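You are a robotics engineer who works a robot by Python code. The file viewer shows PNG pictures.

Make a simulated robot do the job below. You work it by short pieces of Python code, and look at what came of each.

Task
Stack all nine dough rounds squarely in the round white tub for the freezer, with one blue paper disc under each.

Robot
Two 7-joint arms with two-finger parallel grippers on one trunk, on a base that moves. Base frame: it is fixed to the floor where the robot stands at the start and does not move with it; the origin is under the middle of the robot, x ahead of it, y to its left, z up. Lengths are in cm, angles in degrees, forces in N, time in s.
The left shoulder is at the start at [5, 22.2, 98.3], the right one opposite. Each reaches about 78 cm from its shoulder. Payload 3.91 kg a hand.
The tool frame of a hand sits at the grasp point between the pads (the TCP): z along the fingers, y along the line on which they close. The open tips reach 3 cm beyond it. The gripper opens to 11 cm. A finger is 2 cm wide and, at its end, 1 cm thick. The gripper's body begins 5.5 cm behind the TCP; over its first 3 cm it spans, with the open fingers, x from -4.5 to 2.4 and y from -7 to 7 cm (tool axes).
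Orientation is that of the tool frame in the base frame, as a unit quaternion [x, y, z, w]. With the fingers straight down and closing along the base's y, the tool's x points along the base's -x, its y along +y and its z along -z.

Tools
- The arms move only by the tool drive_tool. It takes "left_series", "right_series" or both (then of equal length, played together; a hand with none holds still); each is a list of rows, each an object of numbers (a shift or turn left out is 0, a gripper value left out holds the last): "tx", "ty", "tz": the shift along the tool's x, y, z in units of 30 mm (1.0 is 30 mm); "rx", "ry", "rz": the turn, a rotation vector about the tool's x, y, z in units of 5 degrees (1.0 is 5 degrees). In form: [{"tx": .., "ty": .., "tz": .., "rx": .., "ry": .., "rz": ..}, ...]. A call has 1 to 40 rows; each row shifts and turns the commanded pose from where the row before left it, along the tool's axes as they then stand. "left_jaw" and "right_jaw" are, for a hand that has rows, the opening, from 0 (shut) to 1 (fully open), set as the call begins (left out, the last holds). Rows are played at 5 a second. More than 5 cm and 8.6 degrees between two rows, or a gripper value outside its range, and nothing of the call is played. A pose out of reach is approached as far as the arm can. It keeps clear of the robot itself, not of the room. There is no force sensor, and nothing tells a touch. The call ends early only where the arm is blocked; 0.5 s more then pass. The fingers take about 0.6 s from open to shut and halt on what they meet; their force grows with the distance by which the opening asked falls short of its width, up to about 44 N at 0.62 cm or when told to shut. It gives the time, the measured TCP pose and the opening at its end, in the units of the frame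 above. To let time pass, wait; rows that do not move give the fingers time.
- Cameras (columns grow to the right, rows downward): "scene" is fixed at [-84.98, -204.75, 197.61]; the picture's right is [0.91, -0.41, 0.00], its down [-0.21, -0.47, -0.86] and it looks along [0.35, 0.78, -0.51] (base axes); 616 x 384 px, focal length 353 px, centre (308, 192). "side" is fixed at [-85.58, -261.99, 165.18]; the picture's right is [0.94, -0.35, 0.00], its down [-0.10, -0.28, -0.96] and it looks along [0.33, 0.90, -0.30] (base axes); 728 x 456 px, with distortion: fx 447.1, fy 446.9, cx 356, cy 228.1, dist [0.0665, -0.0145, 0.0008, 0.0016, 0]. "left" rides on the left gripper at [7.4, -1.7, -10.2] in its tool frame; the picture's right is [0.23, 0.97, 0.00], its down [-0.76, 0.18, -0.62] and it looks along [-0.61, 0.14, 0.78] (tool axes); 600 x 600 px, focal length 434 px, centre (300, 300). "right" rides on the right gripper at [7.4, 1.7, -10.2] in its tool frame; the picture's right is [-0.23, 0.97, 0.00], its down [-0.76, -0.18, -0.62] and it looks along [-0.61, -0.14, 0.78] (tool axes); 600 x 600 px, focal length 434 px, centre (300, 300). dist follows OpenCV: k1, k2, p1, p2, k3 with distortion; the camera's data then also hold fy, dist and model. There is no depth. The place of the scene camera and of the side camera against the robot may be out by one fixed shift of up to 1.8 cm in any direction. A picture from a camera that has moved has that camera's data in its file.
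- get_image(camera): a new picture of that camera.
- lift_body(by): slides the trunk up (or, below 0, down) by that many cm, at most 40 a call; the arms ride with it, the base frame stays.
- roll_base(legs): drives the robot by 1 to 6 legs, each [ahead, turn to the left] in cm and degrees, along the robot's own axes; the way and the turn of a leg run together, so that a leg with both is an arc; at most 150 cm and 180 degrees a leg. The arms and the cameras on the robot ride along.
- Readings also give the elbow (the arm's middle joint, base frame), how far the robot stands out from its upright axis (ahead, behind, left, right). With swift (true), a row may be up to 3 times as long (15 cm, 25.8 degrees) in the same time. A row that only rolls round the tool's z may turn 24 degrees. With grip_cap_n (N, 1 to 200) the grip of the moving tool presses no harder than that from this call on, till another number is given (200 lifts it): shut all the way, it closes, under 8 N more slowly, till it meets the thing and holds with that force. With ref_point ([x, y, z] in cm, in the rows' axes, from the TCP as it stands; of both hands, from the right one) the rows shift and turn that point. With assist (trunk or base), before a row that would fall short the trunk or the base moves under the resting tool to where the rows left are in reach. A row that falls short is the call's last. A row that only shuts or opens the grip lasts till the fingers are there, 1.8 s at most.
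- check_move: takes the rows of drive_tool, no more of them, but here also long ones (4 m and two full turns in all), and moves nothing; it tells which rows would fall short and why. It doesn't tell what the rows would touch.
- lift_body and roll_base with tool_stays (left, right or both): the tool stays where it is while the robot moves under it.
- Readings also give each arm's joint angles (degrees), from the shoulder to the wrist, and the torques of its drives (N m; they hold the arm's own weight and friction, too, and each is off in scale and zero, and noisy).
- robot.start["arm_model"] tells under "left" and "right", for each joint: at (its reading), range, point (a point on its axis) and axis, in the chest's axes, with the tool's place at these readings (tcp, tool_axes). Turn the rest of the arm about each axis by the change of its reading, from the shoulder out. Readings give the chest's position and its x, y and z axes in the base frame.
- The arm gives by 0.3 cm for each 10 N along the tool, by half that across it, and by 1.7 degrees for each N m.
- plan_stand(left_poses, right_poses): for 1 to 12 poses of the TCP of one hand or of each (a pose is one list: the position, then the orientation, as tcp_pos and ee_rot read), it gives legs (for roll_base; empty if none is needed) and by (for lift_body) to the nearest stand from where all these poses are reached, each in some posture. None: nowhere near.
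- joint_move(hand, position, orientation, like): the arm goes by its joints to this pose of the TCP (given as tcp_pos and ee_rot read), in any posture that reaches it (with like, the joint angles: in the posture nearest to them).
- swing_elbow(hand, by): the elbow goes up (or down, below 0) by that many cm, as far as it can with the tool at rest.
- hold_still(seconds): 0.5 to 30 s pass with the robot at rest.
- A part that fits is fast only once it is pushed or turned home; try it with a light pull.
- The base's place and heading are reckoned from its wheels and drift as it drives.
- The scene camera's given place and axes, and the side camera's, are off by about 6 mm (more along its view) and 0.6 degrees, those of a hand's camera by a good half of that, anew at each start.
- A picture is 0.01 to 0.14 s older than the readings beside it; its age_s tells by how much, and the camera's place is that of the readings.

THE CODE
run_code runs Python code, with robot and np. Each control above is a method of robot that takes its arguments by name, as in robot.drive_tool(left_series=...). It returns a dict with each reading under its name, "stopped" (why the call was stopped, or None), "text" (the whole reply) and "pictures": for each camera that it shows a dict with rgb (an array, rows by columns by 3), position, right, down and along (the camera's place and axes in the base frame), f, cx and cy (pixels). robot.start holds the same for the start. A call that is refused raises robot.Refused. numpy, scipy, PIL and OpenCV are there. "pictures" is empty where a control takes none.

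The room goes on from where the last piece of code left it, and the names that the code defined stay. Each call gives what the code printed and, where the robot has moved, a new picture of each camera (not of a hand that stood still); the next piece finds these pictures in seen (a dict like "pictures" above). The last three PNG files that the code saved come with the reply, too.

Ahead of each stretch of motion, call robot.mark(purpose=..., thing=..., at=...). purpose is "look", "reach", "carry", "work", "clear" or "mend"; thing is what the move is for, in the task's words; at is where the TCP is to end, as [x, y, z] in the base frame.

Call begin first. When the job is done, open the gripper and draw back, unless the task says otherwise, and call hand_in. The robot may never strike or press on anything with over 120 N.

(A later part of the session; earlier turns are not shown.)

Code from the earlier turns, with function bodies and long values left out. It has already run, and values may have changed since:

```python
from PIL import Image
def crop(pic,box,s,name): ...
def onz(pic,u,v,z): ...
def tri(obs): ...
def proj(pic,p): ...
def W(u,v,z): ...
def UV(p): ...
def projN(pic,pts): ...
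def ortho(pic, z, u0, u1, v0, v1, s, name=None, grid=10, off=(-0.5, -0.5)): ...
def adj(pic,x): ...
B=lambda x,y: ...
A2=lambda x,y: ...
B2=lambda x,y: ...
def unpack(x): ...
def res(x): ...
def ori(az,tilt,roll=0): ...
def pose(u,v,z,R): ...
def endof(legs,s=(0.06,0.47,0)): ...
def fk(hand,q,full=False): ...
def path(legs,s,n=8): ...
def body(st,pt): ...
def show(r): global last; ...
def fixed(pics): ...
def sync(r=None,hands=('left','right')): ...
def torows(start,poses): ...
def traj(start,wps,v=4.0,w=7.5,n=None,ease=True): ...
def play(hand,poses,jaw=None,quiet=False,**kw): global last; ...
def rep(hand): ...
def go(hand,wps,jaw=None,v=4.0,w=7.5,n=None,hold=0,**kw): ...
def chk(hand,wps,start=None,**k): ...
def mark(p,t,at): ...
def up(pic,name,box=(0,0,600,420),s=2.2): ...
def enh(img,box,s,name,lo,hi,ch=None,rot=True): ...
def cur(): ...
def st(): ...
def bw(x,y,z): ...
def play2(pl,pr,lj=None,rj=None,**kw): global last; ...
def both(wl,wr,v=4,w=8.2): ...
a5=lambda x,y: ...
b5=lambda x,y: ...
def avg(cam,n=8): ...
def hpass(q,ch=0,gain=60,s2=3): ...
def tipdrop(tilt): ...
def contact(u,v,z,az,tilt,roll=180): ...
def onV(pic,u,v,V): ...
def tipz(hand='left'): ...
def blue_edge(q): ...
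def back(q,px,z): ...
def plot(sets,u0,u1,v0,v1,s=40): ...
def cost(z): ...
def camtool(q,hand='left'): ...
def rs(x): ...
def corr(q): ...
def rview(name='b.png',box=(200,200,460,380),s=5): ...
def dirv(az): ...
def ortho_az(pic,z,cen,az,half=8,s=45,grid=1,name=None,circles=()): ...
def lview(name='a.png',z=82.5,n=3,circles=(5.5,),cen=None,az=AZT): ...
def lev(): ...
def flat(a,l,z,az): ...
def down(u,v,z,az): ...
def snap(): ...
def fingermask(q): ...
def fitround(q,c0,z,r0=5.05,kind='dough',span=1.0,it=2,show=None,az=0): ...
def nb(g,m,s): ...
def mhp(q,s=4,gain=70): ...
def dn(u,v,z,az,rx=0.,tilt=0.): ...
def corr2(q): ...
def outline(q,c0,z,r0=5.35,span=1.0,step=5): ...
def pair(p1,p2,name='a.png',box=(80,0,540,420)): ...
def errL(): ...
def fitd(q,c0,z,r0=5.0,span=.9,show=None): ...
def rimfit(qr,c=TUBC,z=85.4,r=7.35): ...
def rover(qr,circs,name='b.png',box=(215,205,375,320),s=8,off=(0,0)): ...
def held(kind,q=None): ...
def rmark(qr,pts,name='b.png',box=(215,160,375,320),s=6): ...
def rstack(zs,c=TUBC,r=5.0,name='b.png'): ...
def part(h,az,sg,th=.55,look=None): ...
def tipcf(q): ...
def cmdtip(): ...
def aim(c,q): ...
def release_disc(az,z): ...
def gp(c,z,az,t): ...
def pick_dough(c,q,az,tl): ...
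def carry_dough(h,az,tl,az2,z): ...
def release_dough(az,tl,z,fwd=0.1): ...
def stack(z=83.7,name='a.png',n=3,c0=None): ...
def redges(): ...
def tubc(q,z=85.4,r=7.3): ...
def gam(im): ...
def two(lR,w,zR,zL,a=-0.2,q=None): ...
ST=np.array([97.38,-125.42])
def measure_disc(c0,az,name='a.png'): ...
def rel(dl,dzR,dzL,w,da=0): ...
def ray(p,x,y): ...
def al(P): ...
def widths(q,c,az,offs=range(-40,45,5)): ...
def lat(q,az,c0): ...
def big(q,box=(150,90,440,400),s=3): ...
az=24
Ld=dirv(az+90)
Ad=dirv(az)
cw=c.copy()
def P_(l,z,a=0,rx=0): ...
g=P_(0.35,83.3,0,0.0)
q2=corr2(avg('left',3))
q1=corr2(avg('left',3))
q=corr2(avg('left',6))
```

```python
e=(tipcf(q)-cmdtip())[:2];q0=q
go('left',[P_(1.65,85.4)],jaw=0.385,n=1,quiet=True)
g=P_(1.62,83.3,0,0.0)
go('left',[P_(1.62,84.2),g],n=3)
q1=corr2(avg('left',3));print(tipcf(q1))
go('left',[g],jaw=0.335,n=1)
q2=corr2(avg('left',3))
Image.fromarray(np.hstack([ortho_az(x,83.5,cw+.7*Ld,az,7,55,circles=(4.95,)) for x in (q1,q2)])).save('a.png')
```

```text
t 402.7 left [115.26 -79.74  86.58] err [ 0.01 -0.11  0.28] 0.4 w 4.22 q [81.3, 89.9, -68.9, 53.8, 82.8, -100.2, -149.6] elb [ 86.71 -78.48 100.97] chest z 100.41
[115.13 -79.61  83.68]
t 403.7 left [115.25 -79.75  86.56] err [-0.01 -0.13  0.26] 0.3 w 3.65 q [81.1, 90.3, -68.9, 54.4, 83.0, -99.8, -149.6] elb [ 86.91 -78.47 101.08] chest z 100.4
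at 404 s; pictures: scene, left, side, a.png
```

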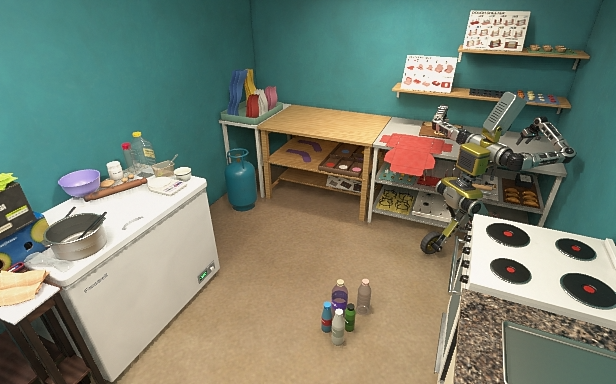

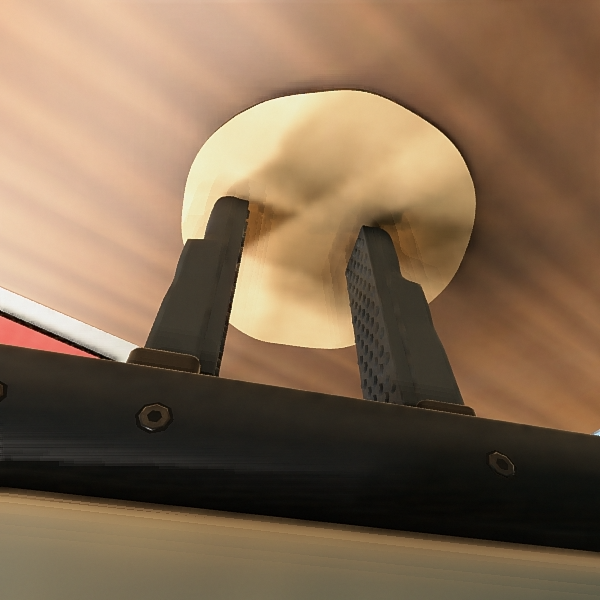

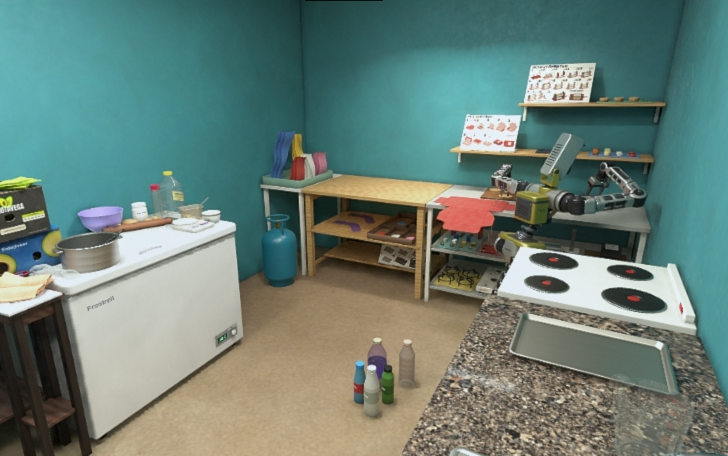

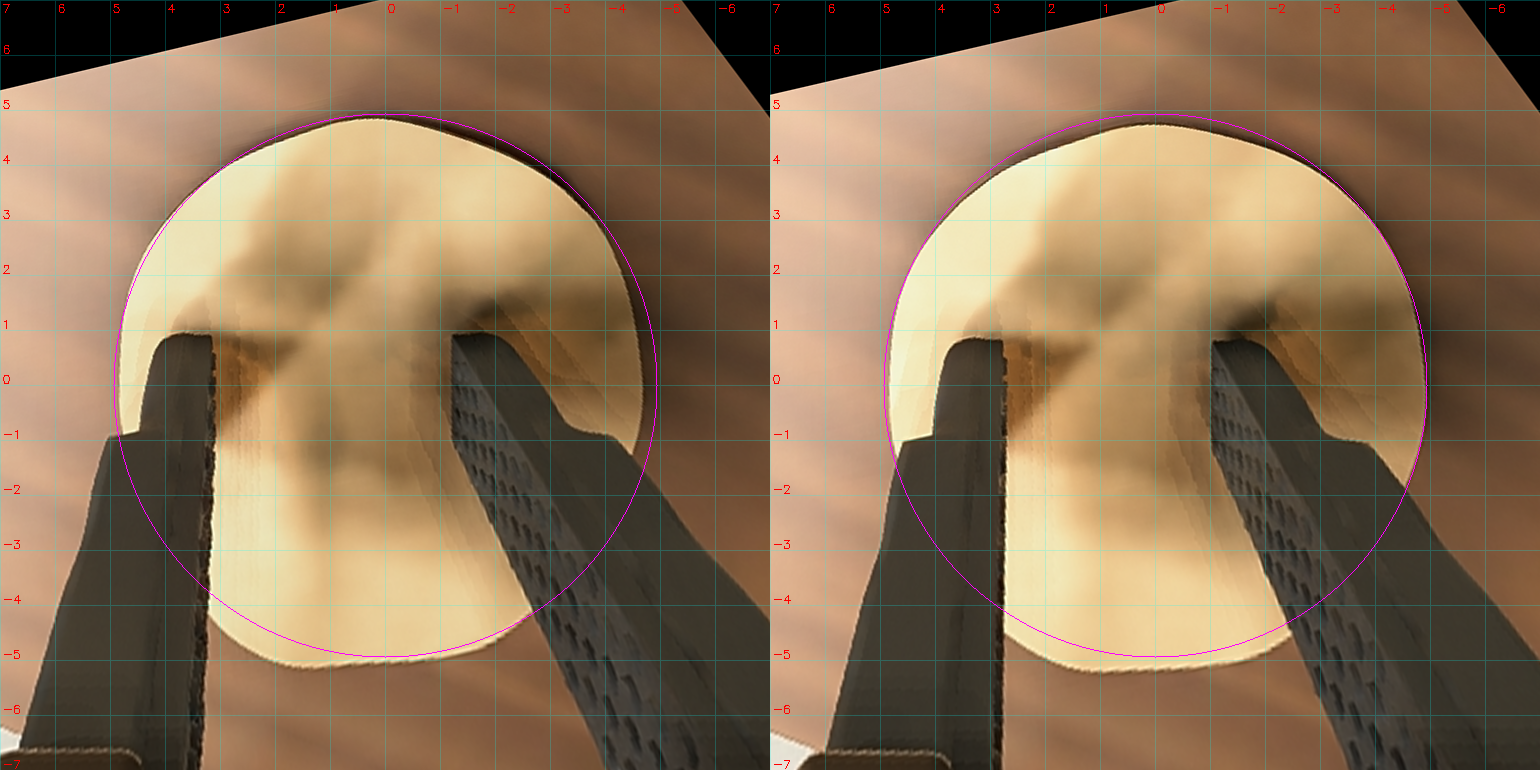

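```python
go('left',[P_(1.5,84.6)],n=1,quiet=True)
go('left',[P_(0.65,86.0)],jaw=1.0,n=2)
q=corr2(avg('left',6));print(tipcf(q))
c,r_,n,_=fitround(q,cw+.7*Ld,83.55,span=1.0);print(c,r_,n)
Image.fromarray(np.hstack([ortho_az(x,83.5,cw+.7*Ld,az,7,55,circles=(4.95,)) for x in (q0,q)])).save('a.png')
```

```text
t 405.5 left [115.63 -80.45  89.19] err [-0.03  0.06  0.19] 0.4 w 11.0 q [84.5, 87.5, -65.0, 52.3, 77.8, -105.2, -150.0] elb [ 87.74 -79.29 101.11] chest z 100.39
[115.52 -80.42  86.21]
[115.27 -80.47] 4.91288462923349 76
at 406 s; pictures: scene, left, side, a.png
```

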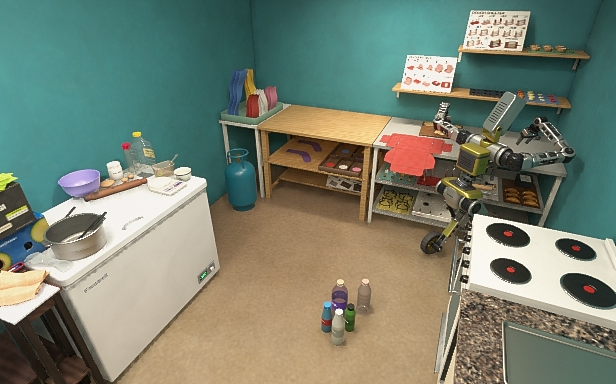

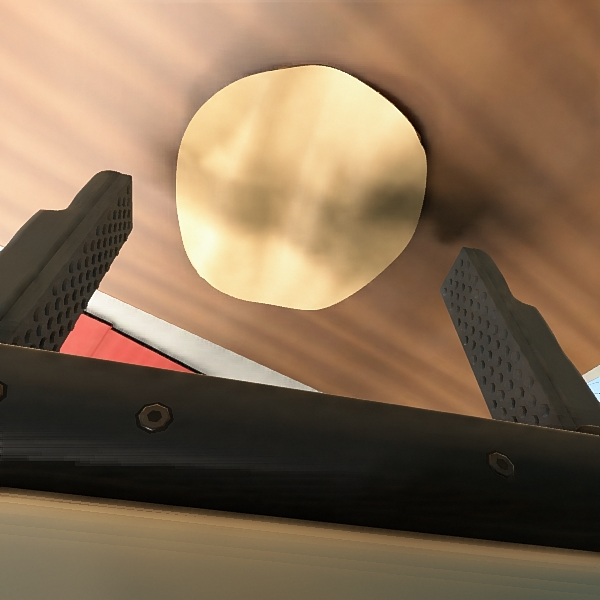

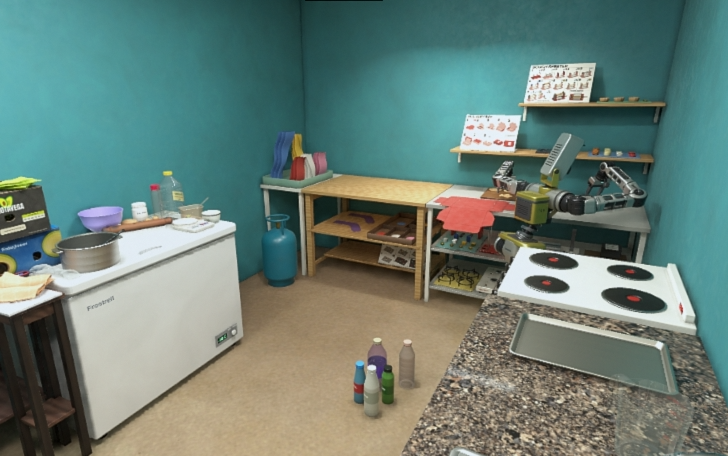

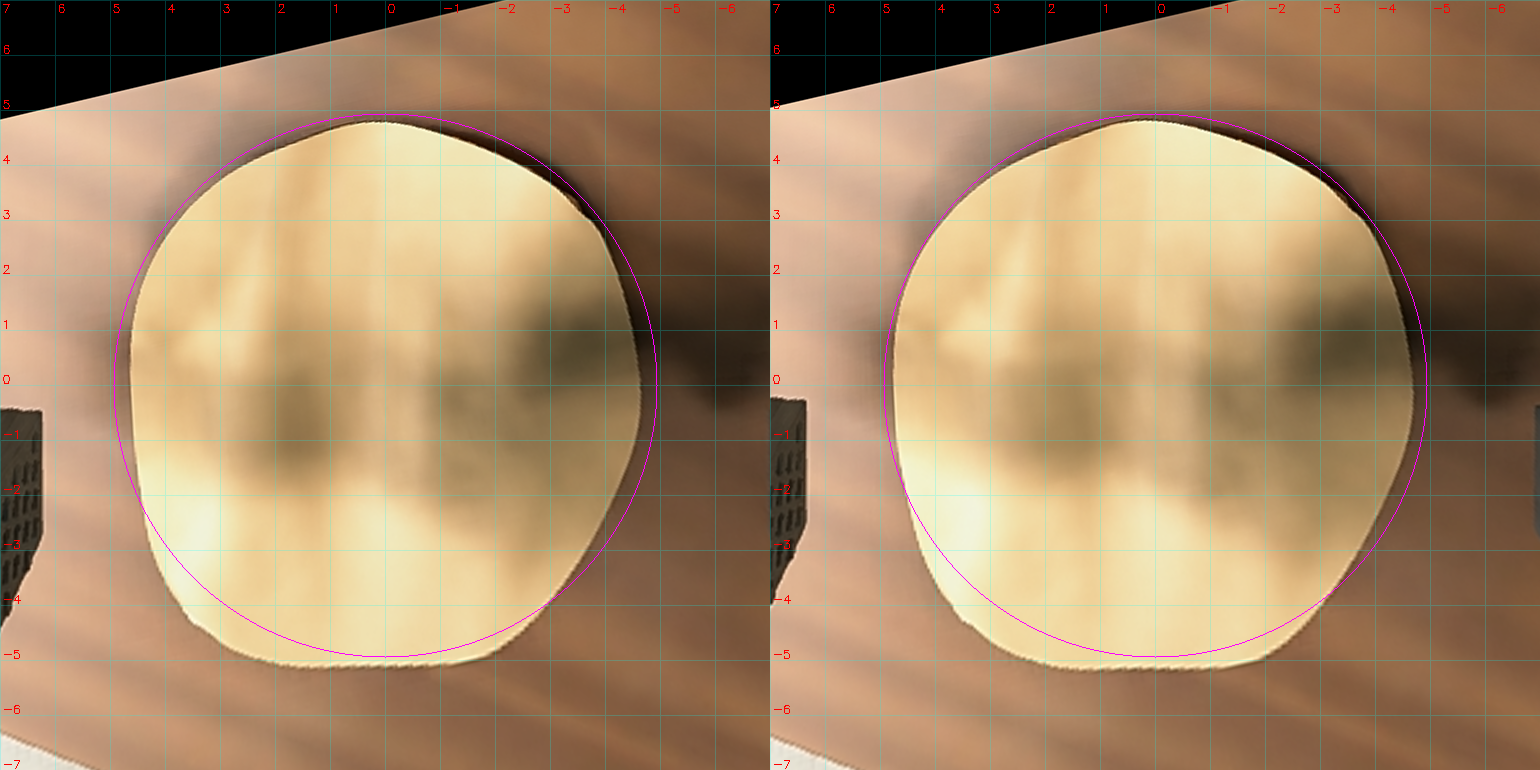

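```python
c=cw+.72*Ld-0.05*Ad;h=aim(c,q);g=dn(*h,83.2,az)
mark('reach','dough round',g[0])
go('left',[dn(*h,84.3,az),g],v=1.6);print('lev',lev())
go('left',[g],jaw=0.62,n=1,quiet=True)
q1=corr2(avg('left',2))
Image.fromarray(ortho_az(q1,83.5,c,az,7,60,circles=(4.95,))).save('a.png')
```

```text
t 406.4 left [115.66 -80.76  86.37] err [ 0.08 -0.19  0.17] 0.3 w 10.99 q [79.9, 89.0, -67.8, 54.1, 82.7, -99.7, -148.7] elb [ 87.07 -78.79 100.88] chest z 100.4
lev 0.06
at 407 s; pictures: scene, left, side, a.png
```

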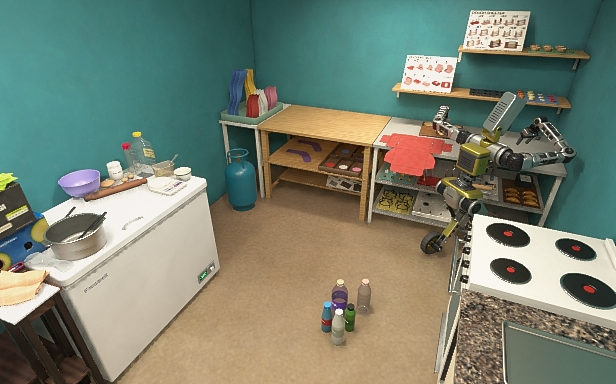

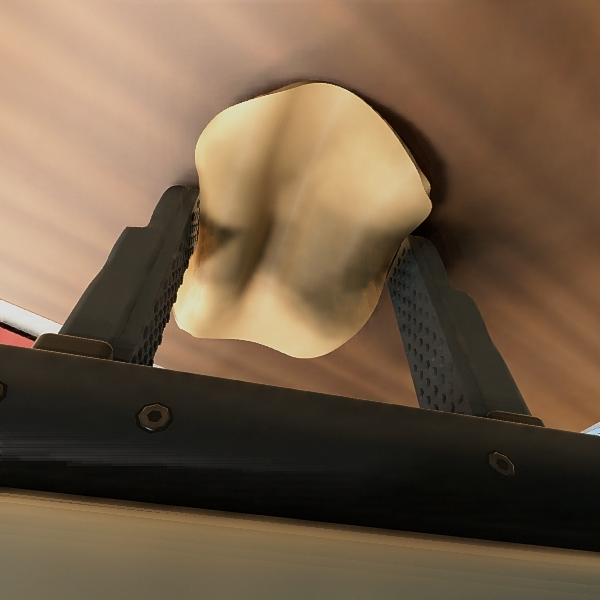

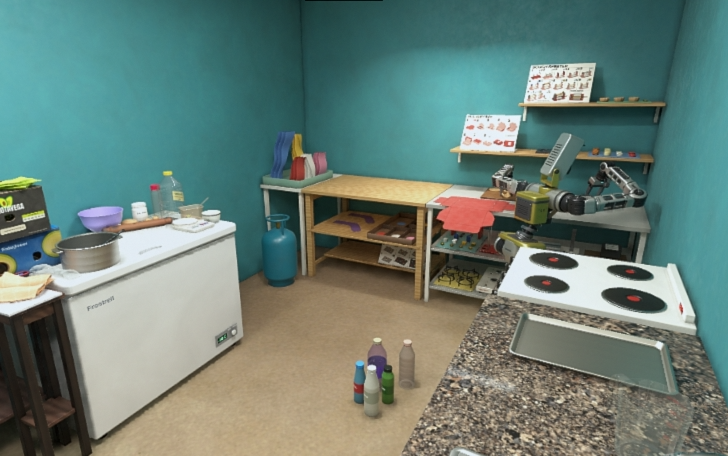

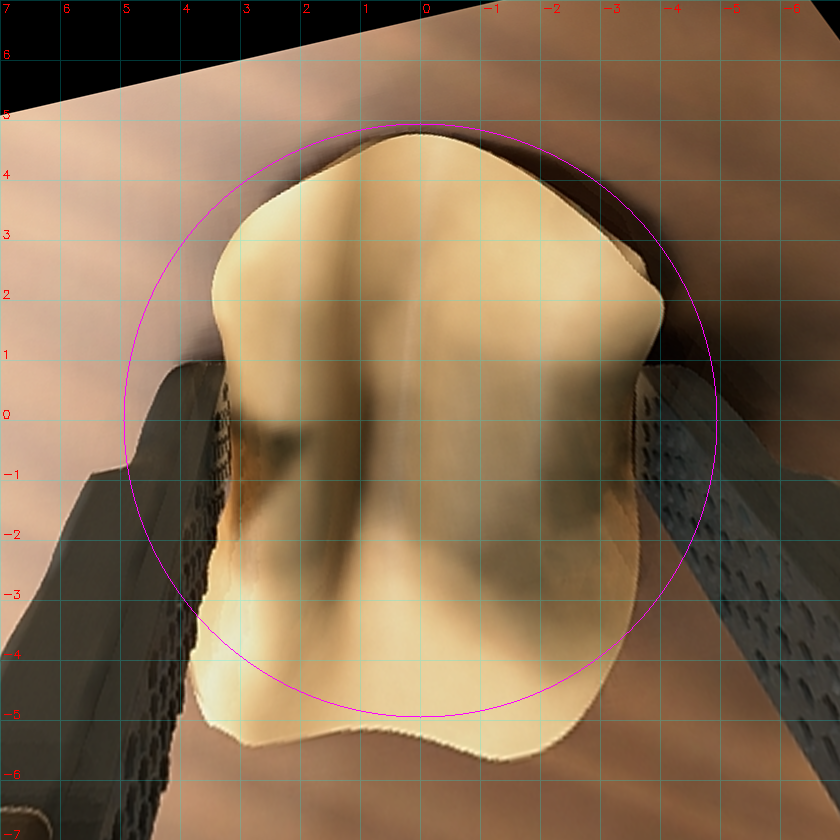

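```python
mark('mend','dough round',g[0])
go('left',[g],jaw=0.95,n=1,quiet=True)
go('left',[dn(*h,86.0,az)],n=2)
q=corr2(avg('left',6));print(tipcf(q))
Image.fromarray(ortho_az(q,83.5,c,az,7,60,circles=(4.95,))).save('a.png')
```

```text
t 408.5 left [115.61 -80.64  89.19] err [ 0.04 -0.08  0.19] 0.2 w 10.48 q [83.7, 87.4, -63.8, 52.5, 77.4, -105.7, -149.5] elb [ 87.89 -79.61 101.12] chest z 100.39
[115.48 -80.64  86.39]
at 409 s; pictures: scene, left, side, a.png
```

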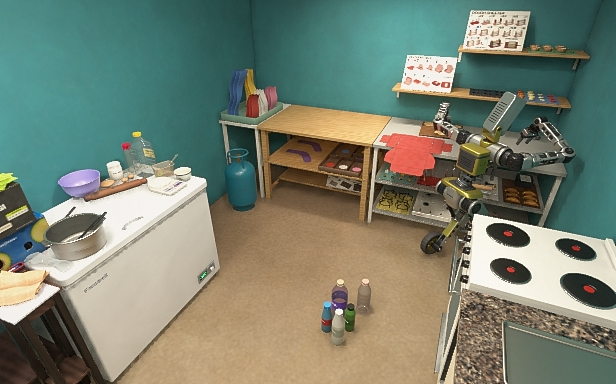

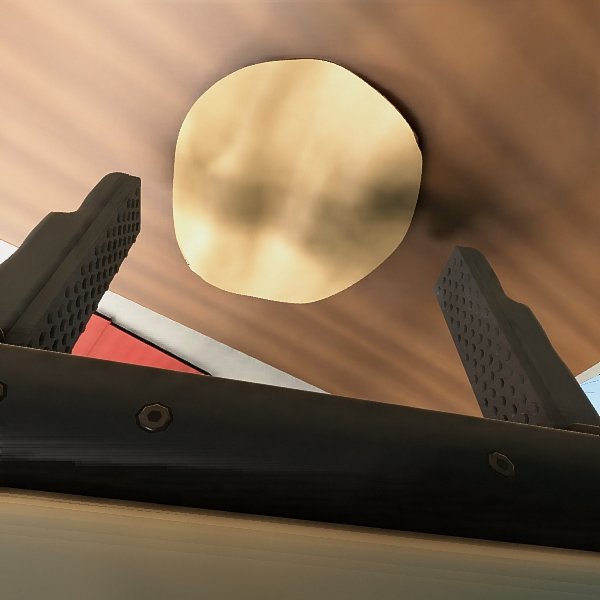

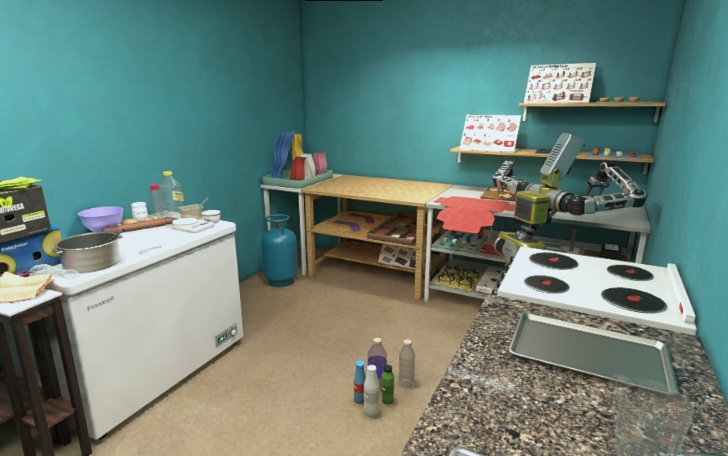

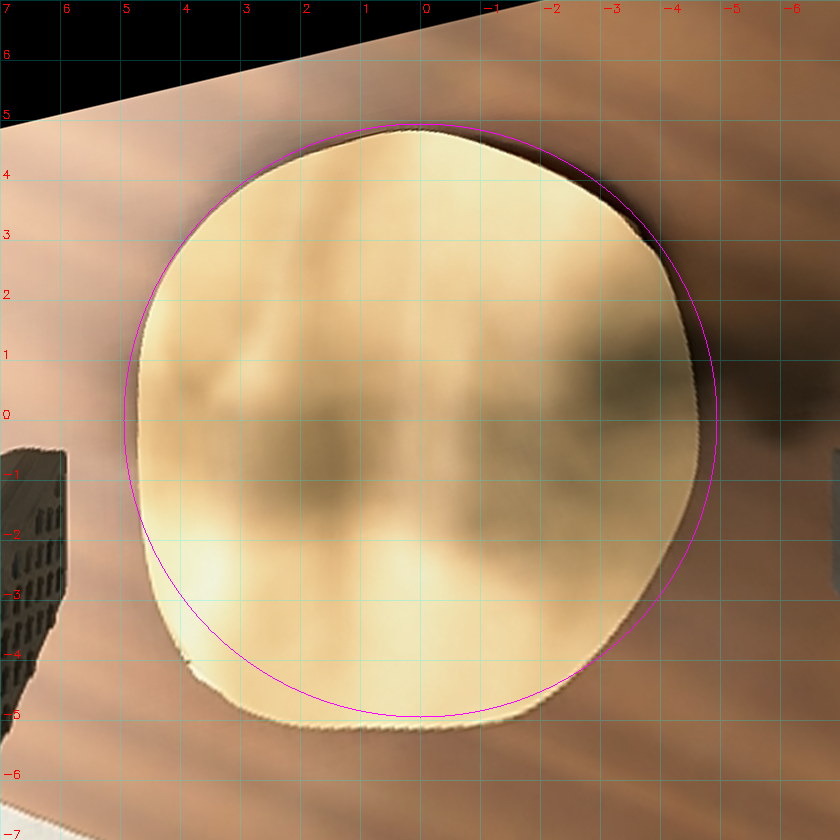

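```python
c=c+0.05*Ld-0.05*Ad;az=112
mark('reach','dough round',dn(*c,83.2,az)[0])
wps=[dn(*c,85.2,az)];chk('left',wps)
go('left',wps,jaw=1.0)
q=corr2(avg('left',3));c2,r_,n,_=fitround(q,c,83.55,span=1.0);print(c,c2,r_,n,tipcf(q))
im0=ortho_az(q,83.5,c2,az,7,55,circles=(4.95,))
h=aim(c2,q);g=dn(*h,83.2,az)
go('left',[dn(*h,84.2,az),g],v=1.6);print('lev',lev())
go('left',[g],jaw=0.7,n=1,quiet=True)
q1=corr2(avg('left',2))
Image.fromarray(np.hstack([im0,ortho_az(q1,83.5,c2,az,7,55,circles=(4.95,))])).save('a.png')
```

```text
every row is in reach
t 411.4 left [115.43 -80.43  88.31] err [0.05 0.03 0.11] 0.0 w 10.94 q [78.0, 88.9, -61.1, 54.4, 79.8, -103.6, -60.8] elb [ 87.36 -78.88 100.84] chest z 100.39
[115.39 -80.46] [115.64 -80.49] 4.7434721934231225 67 [115.27 -80.56  85.39]
t 412.1 left [115.74 -80.39  86.34] err [-0.02 -0.    0.14] 0.2 w 10.94 q [75.3, 88.9, -62.8, 53.6, 82.3, -99.8, -61.2] elb [ 87.15 -79.06 100.75] chest z 100.41
lev 0.0
at 413 s; pictures: scene, left, side, a.png
```

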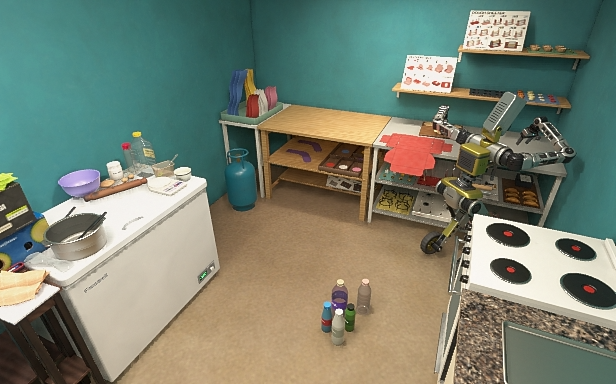

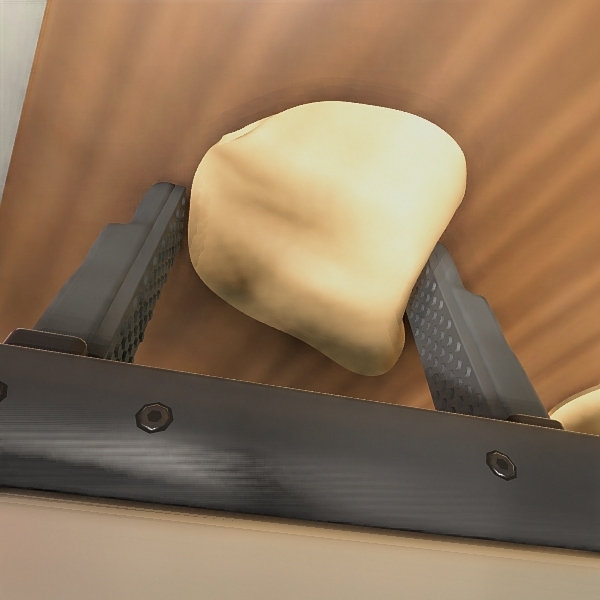

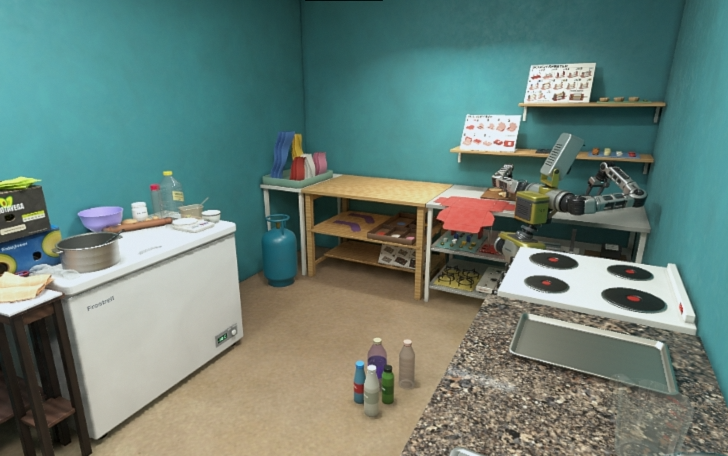

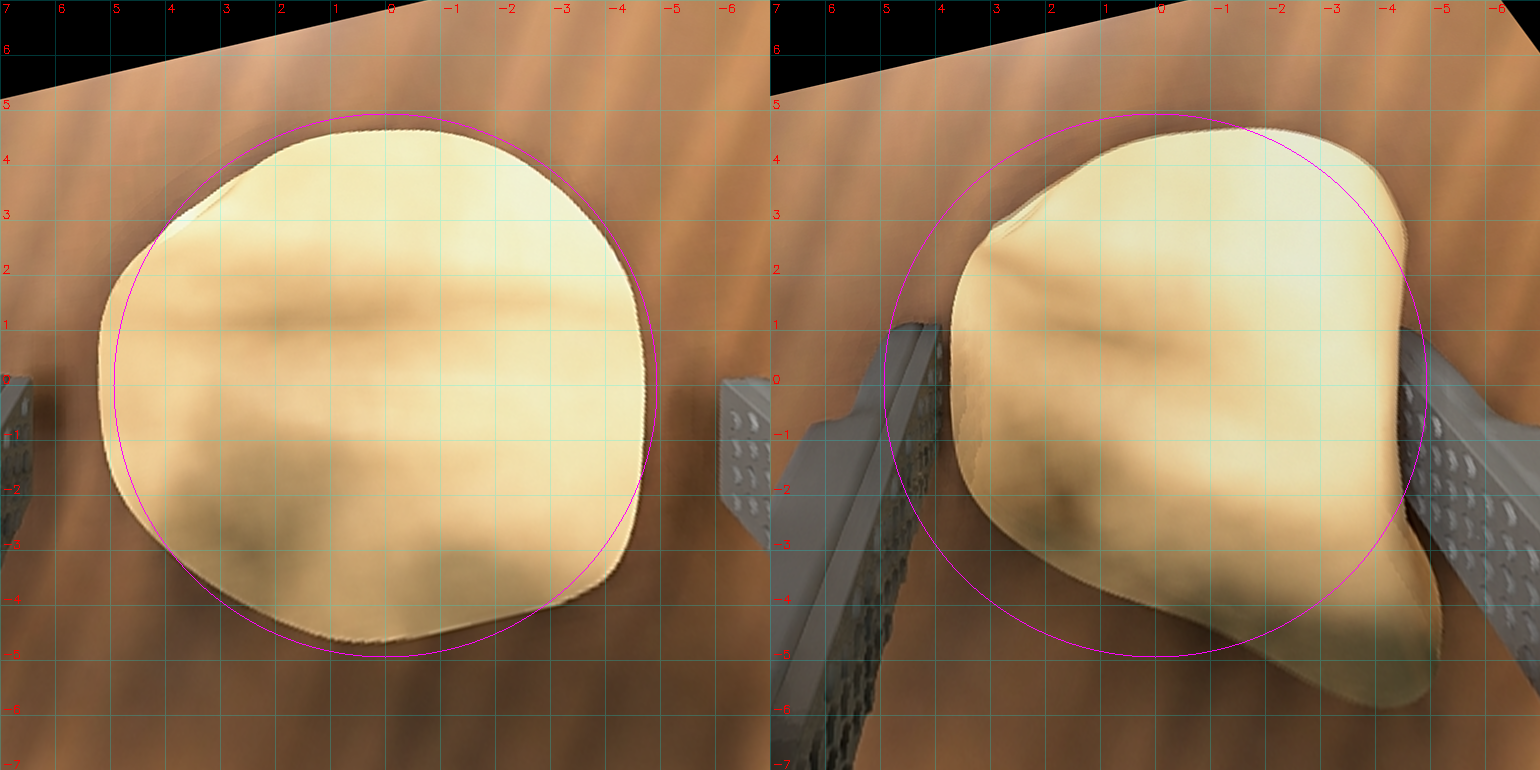

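```python
go('left',[g],jaw=0.48,n=1,quiet=True)
q2=corr2(avg('left',2))
Image.fromarray(np.hstack([q1['rgb'][40:420,130:520],q2['rgb'][40:420,130:520]])).resize((1560,760),Image.LANCZOS).save('a.png')
```

```text
at 414 s; pictures: scene, left, side, a.png
```

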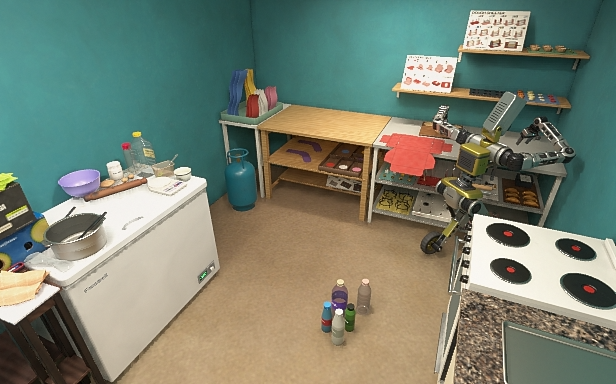

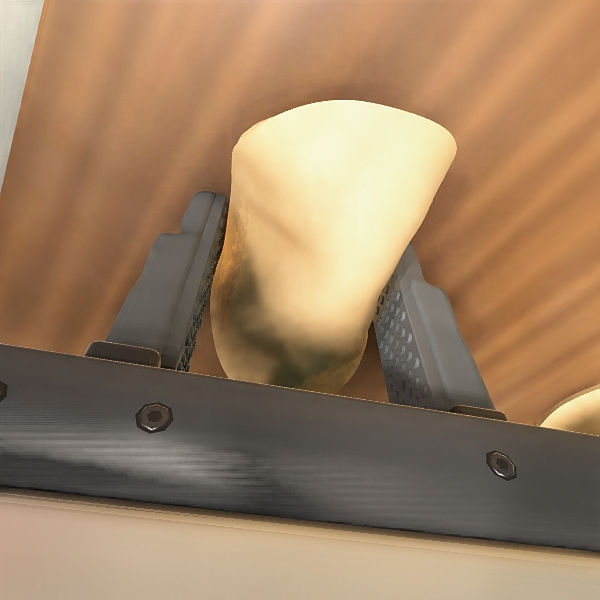

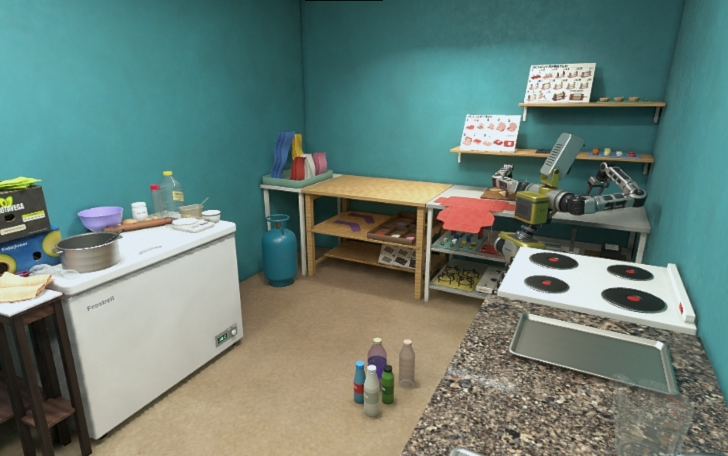

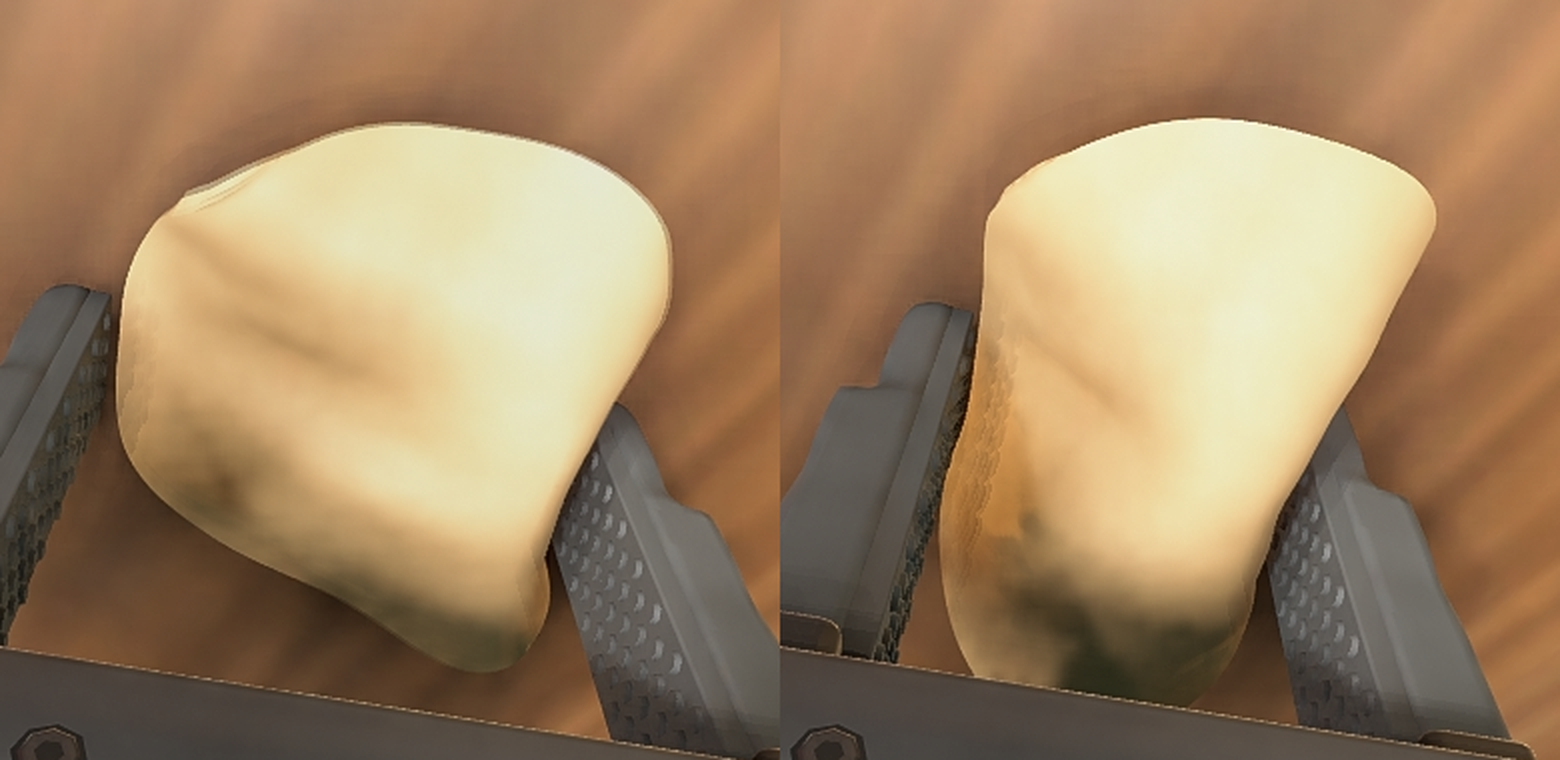

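```python
go('left',[g],jaw=0.2,n=1,hold=1)
p1=avg('left',1)
tg=ST+np.array([-.05,.05]);d=(tg-h)/np.linalg.norm(tg-h)
mark('carry','dough round',dn(*tg,87.6,22)[0])
go('left',[dn(*h,85,az),dn(*(h+2*d),87,az-4)],v=2)
pair(p1,avg('left',1))
```

```text
t 416.0 left [115.66 -80.46  86.36] err [-0.09 -0.07  0.16] 0.5 w 2.16 q [75.4, 88.4, -62.5, 52.8, 82.1, -100.5, -61.4] elb [ 87.35 -79.36 100.58] chest z 100.39
t 417.2 left [115.   -82.24  90.07] err [ 0.   -0.    0.07] 0.0 w 2.2 q [79.0, 88.2, -58.4, 57.9, 78.4, -107.2, -61.3] elb [ 87.39 -79.07 100.53] chest z 100.39
at 417 s; pictures: scene, left, side, a.png
```

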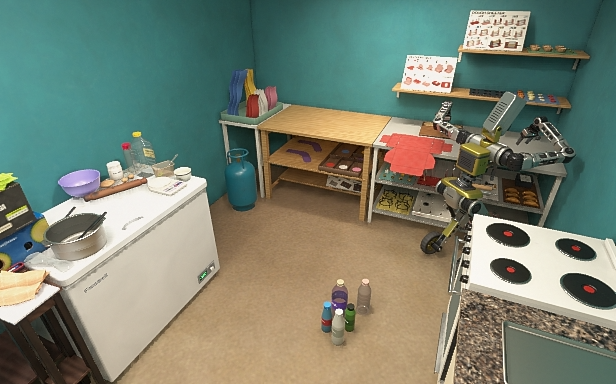

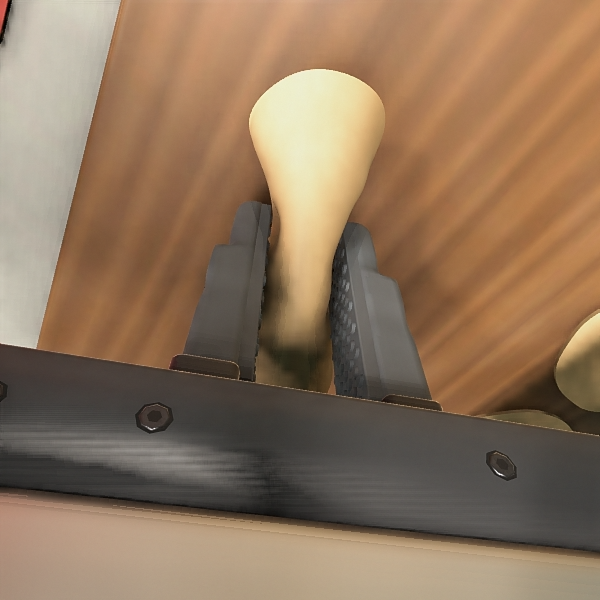

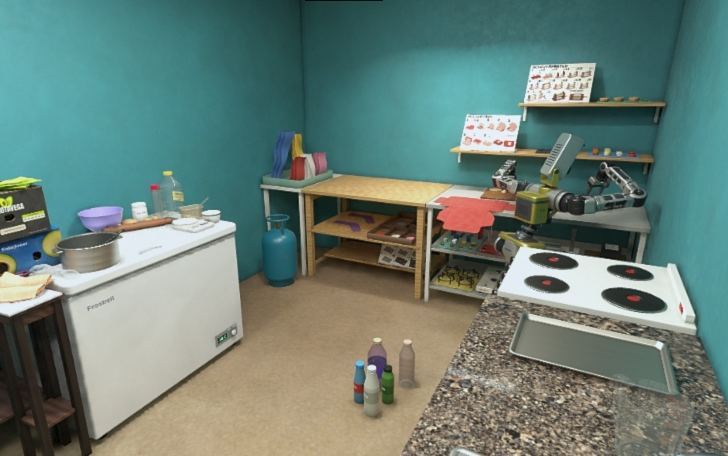

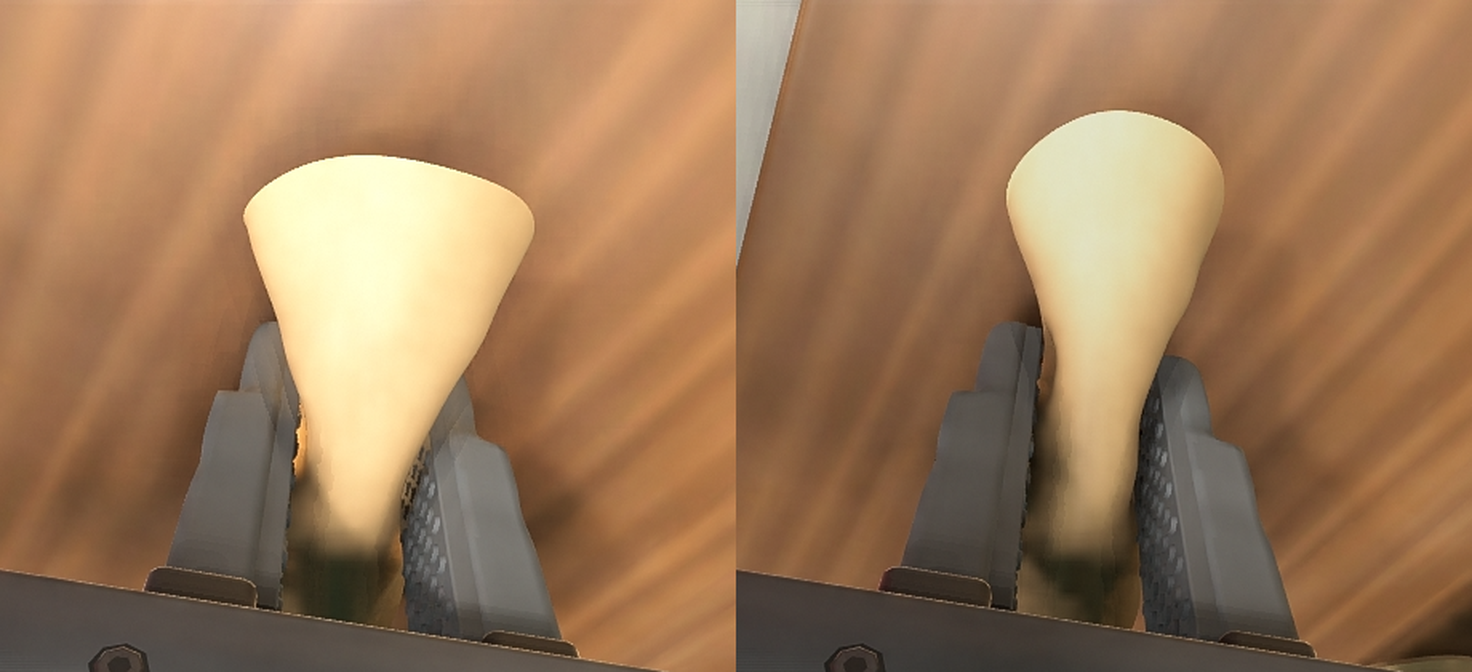

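```python
az2=110
wps=[dn(*(h+8*d),88.8,az2),dn(*(tg-5*d),89,az2),dn(*tg,87.9,az2)]
go('left',wps,v=3.2)
q=corr2(avg('left',3));t=tipcf(q);tb=tubc(q);print(t,tb)
qr=avg('right',4)
Image.fromarray(qr['rgb'][180:370,200:400]).rotate(180).resize((1200,1140),Image.LANCZOS).save('b.png')
```

```text
t 420.9 left [  97.42 -125.34   91.14] err [0.09 0.03 0.24] 0.2 w 2.2 q [94.6, 49.2, -78.2, 94.3, 94.3, -105.1, 18.9] elb [ 94.96 -97.74 102.66] chest z 100.37
[  97.2  -125.25   88.07] (array([  97.14, -125.49,    7.29]), 61)
at 421 s; pictures: scene, left, side, b.png
```

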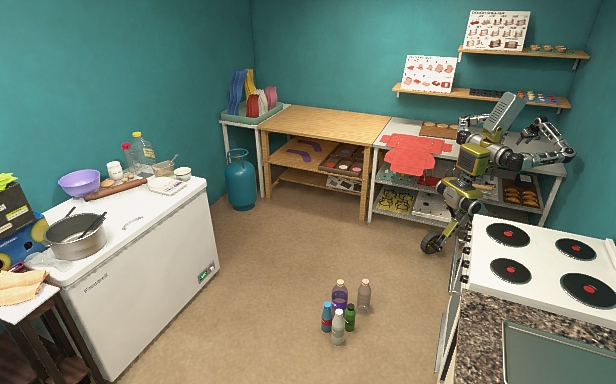

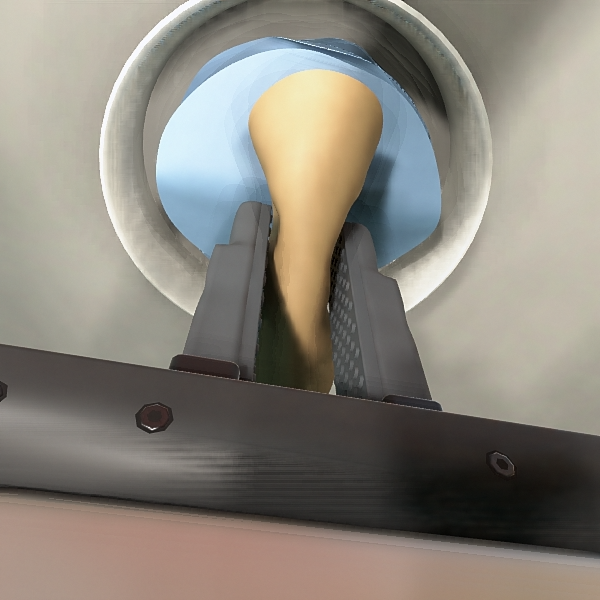

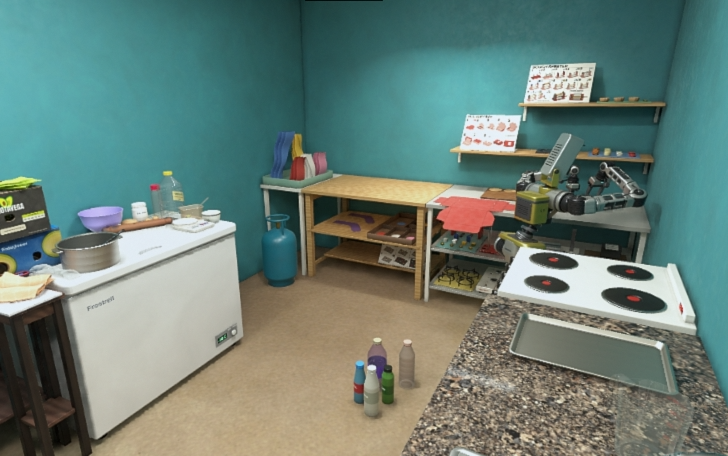

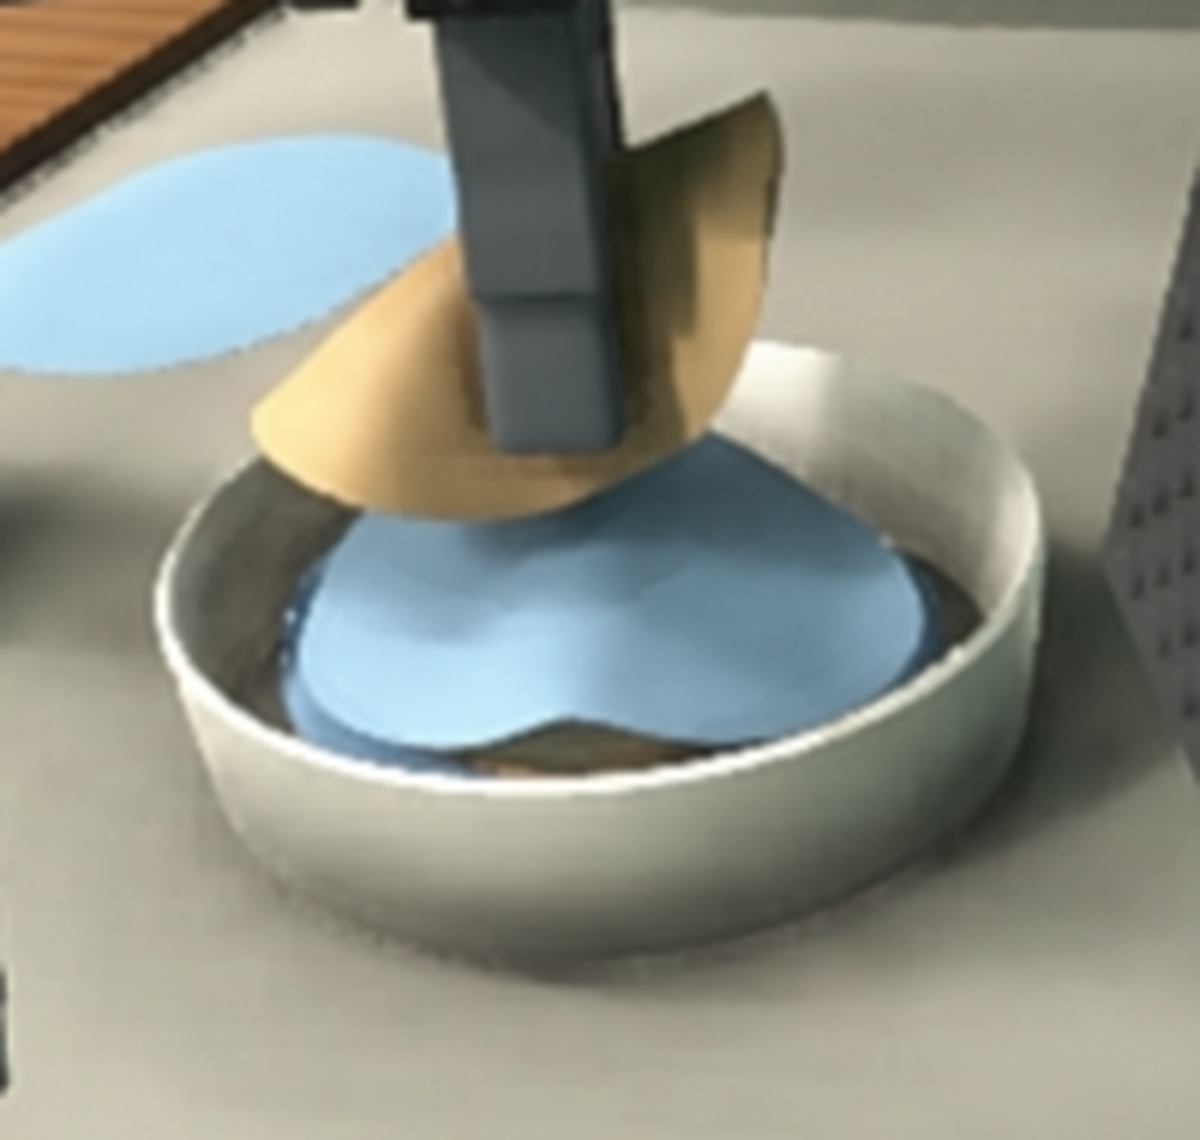

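```python
def onplane(pic,x,y,p0,nrm):
    o,d_=ray(pic,x,y);n3=W(*nrm,0)-W(0,0,0);return o+d_*((W(*p0,0)-o)@n3)/(d_@n3)
def al2(P,az):
    u=UV(P);d_=u[:2]-tb[0][:2];return np.array([d_@dirv(az),d_@dirv(az+90),u[2]]).round(2)
for nm,(X,Y) in dict(low=(253,420),high=(768,92),roofL=(458,238),roofR=(625,150),tipL=(495,450),tipR=(622,445),bottom=(470,520)).items():
    off=2.1 if nm.startswith('tip') else 1.0 if nm=='bottom' else 0
    P=onplane(qr,400-X/6,370-Y/6-1.3,t[:2]+off*dirv(az2+90),dirv(az2+90));print(nm,al2(P,az2))
print('tips',al2(W(*t),az2))
for zz in(88,88.5,89): print(al2(onz(q,320,69,zz),az2))
print(al2(onz(q,249,118,88.5),az2),al2(onz(q,383,120,88.5),az2))
```

```text
low [ 5.45 -0.14 87.86]
high [-3.45 -0.14 93.08]
roofL [ 1.62 -0.14 90.94]
roofR [-1.17 -0.14 92.27]
tipL [ 1.08  1.96 88.21]
tipR [-0.92  1.96 88.2 ]
bottom [ 1.84  0.86 86.35]
tips [ 0.21 -0.14 88.07]
[ 5.3   0.55 88.  ]
[ 5.39  0.59 88.5 ]
[ 5.47  0.63 89.  ]
[ 3.81  2.15 88.5 ] [ 4.58 -1.39 88.5 ]
at 421 s; pictures: none, as the robot has not moved
```

```python
p=cmdtip()[:2]+0.25*dirv(az2)+0.05*dirv(az2+90)
g=dn(*p,87.45,az2)
go('left',[g],n=1)
go('left',[g],jaw=1.0,n=1,hold=1)
q,cd=stack(84.4);tb=tubc(q);print(tb,(cd-tb[0][:2]));rstack((84.3,84.8))
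```

```text
t 421.5 left [  97.35 -125.05   90.51] err [0.15 0.1  0.06] 0.2 w 2.2 q [93.9, 49.8, -78.3, 95.4, 94.0, -104.5, 19.1] elb [ 95.09 -97.4  102.16] chest z 100.37
t 422.7 left [  97.35 -125.04   90.55] err [0.15 0.12 0.1 ] 0.2 w 10.99 q [94.0, 49.8, -78.2, 95.3, 94.0, -104.6, 19.1] elb [ 95.09 -97.4  102.16] chest z 100.37
tips [  97.07 -125.09   87.62] dough [ 0.01 -0.62] 4.86 67 paper [-0.12 -0.02] 5.48 77
(array([  97.16, -125.57,    7.3 ]), 75) [ 0.23 -0.48]
at 423 s; pictures: scene, left, side, a.png, b.png
```

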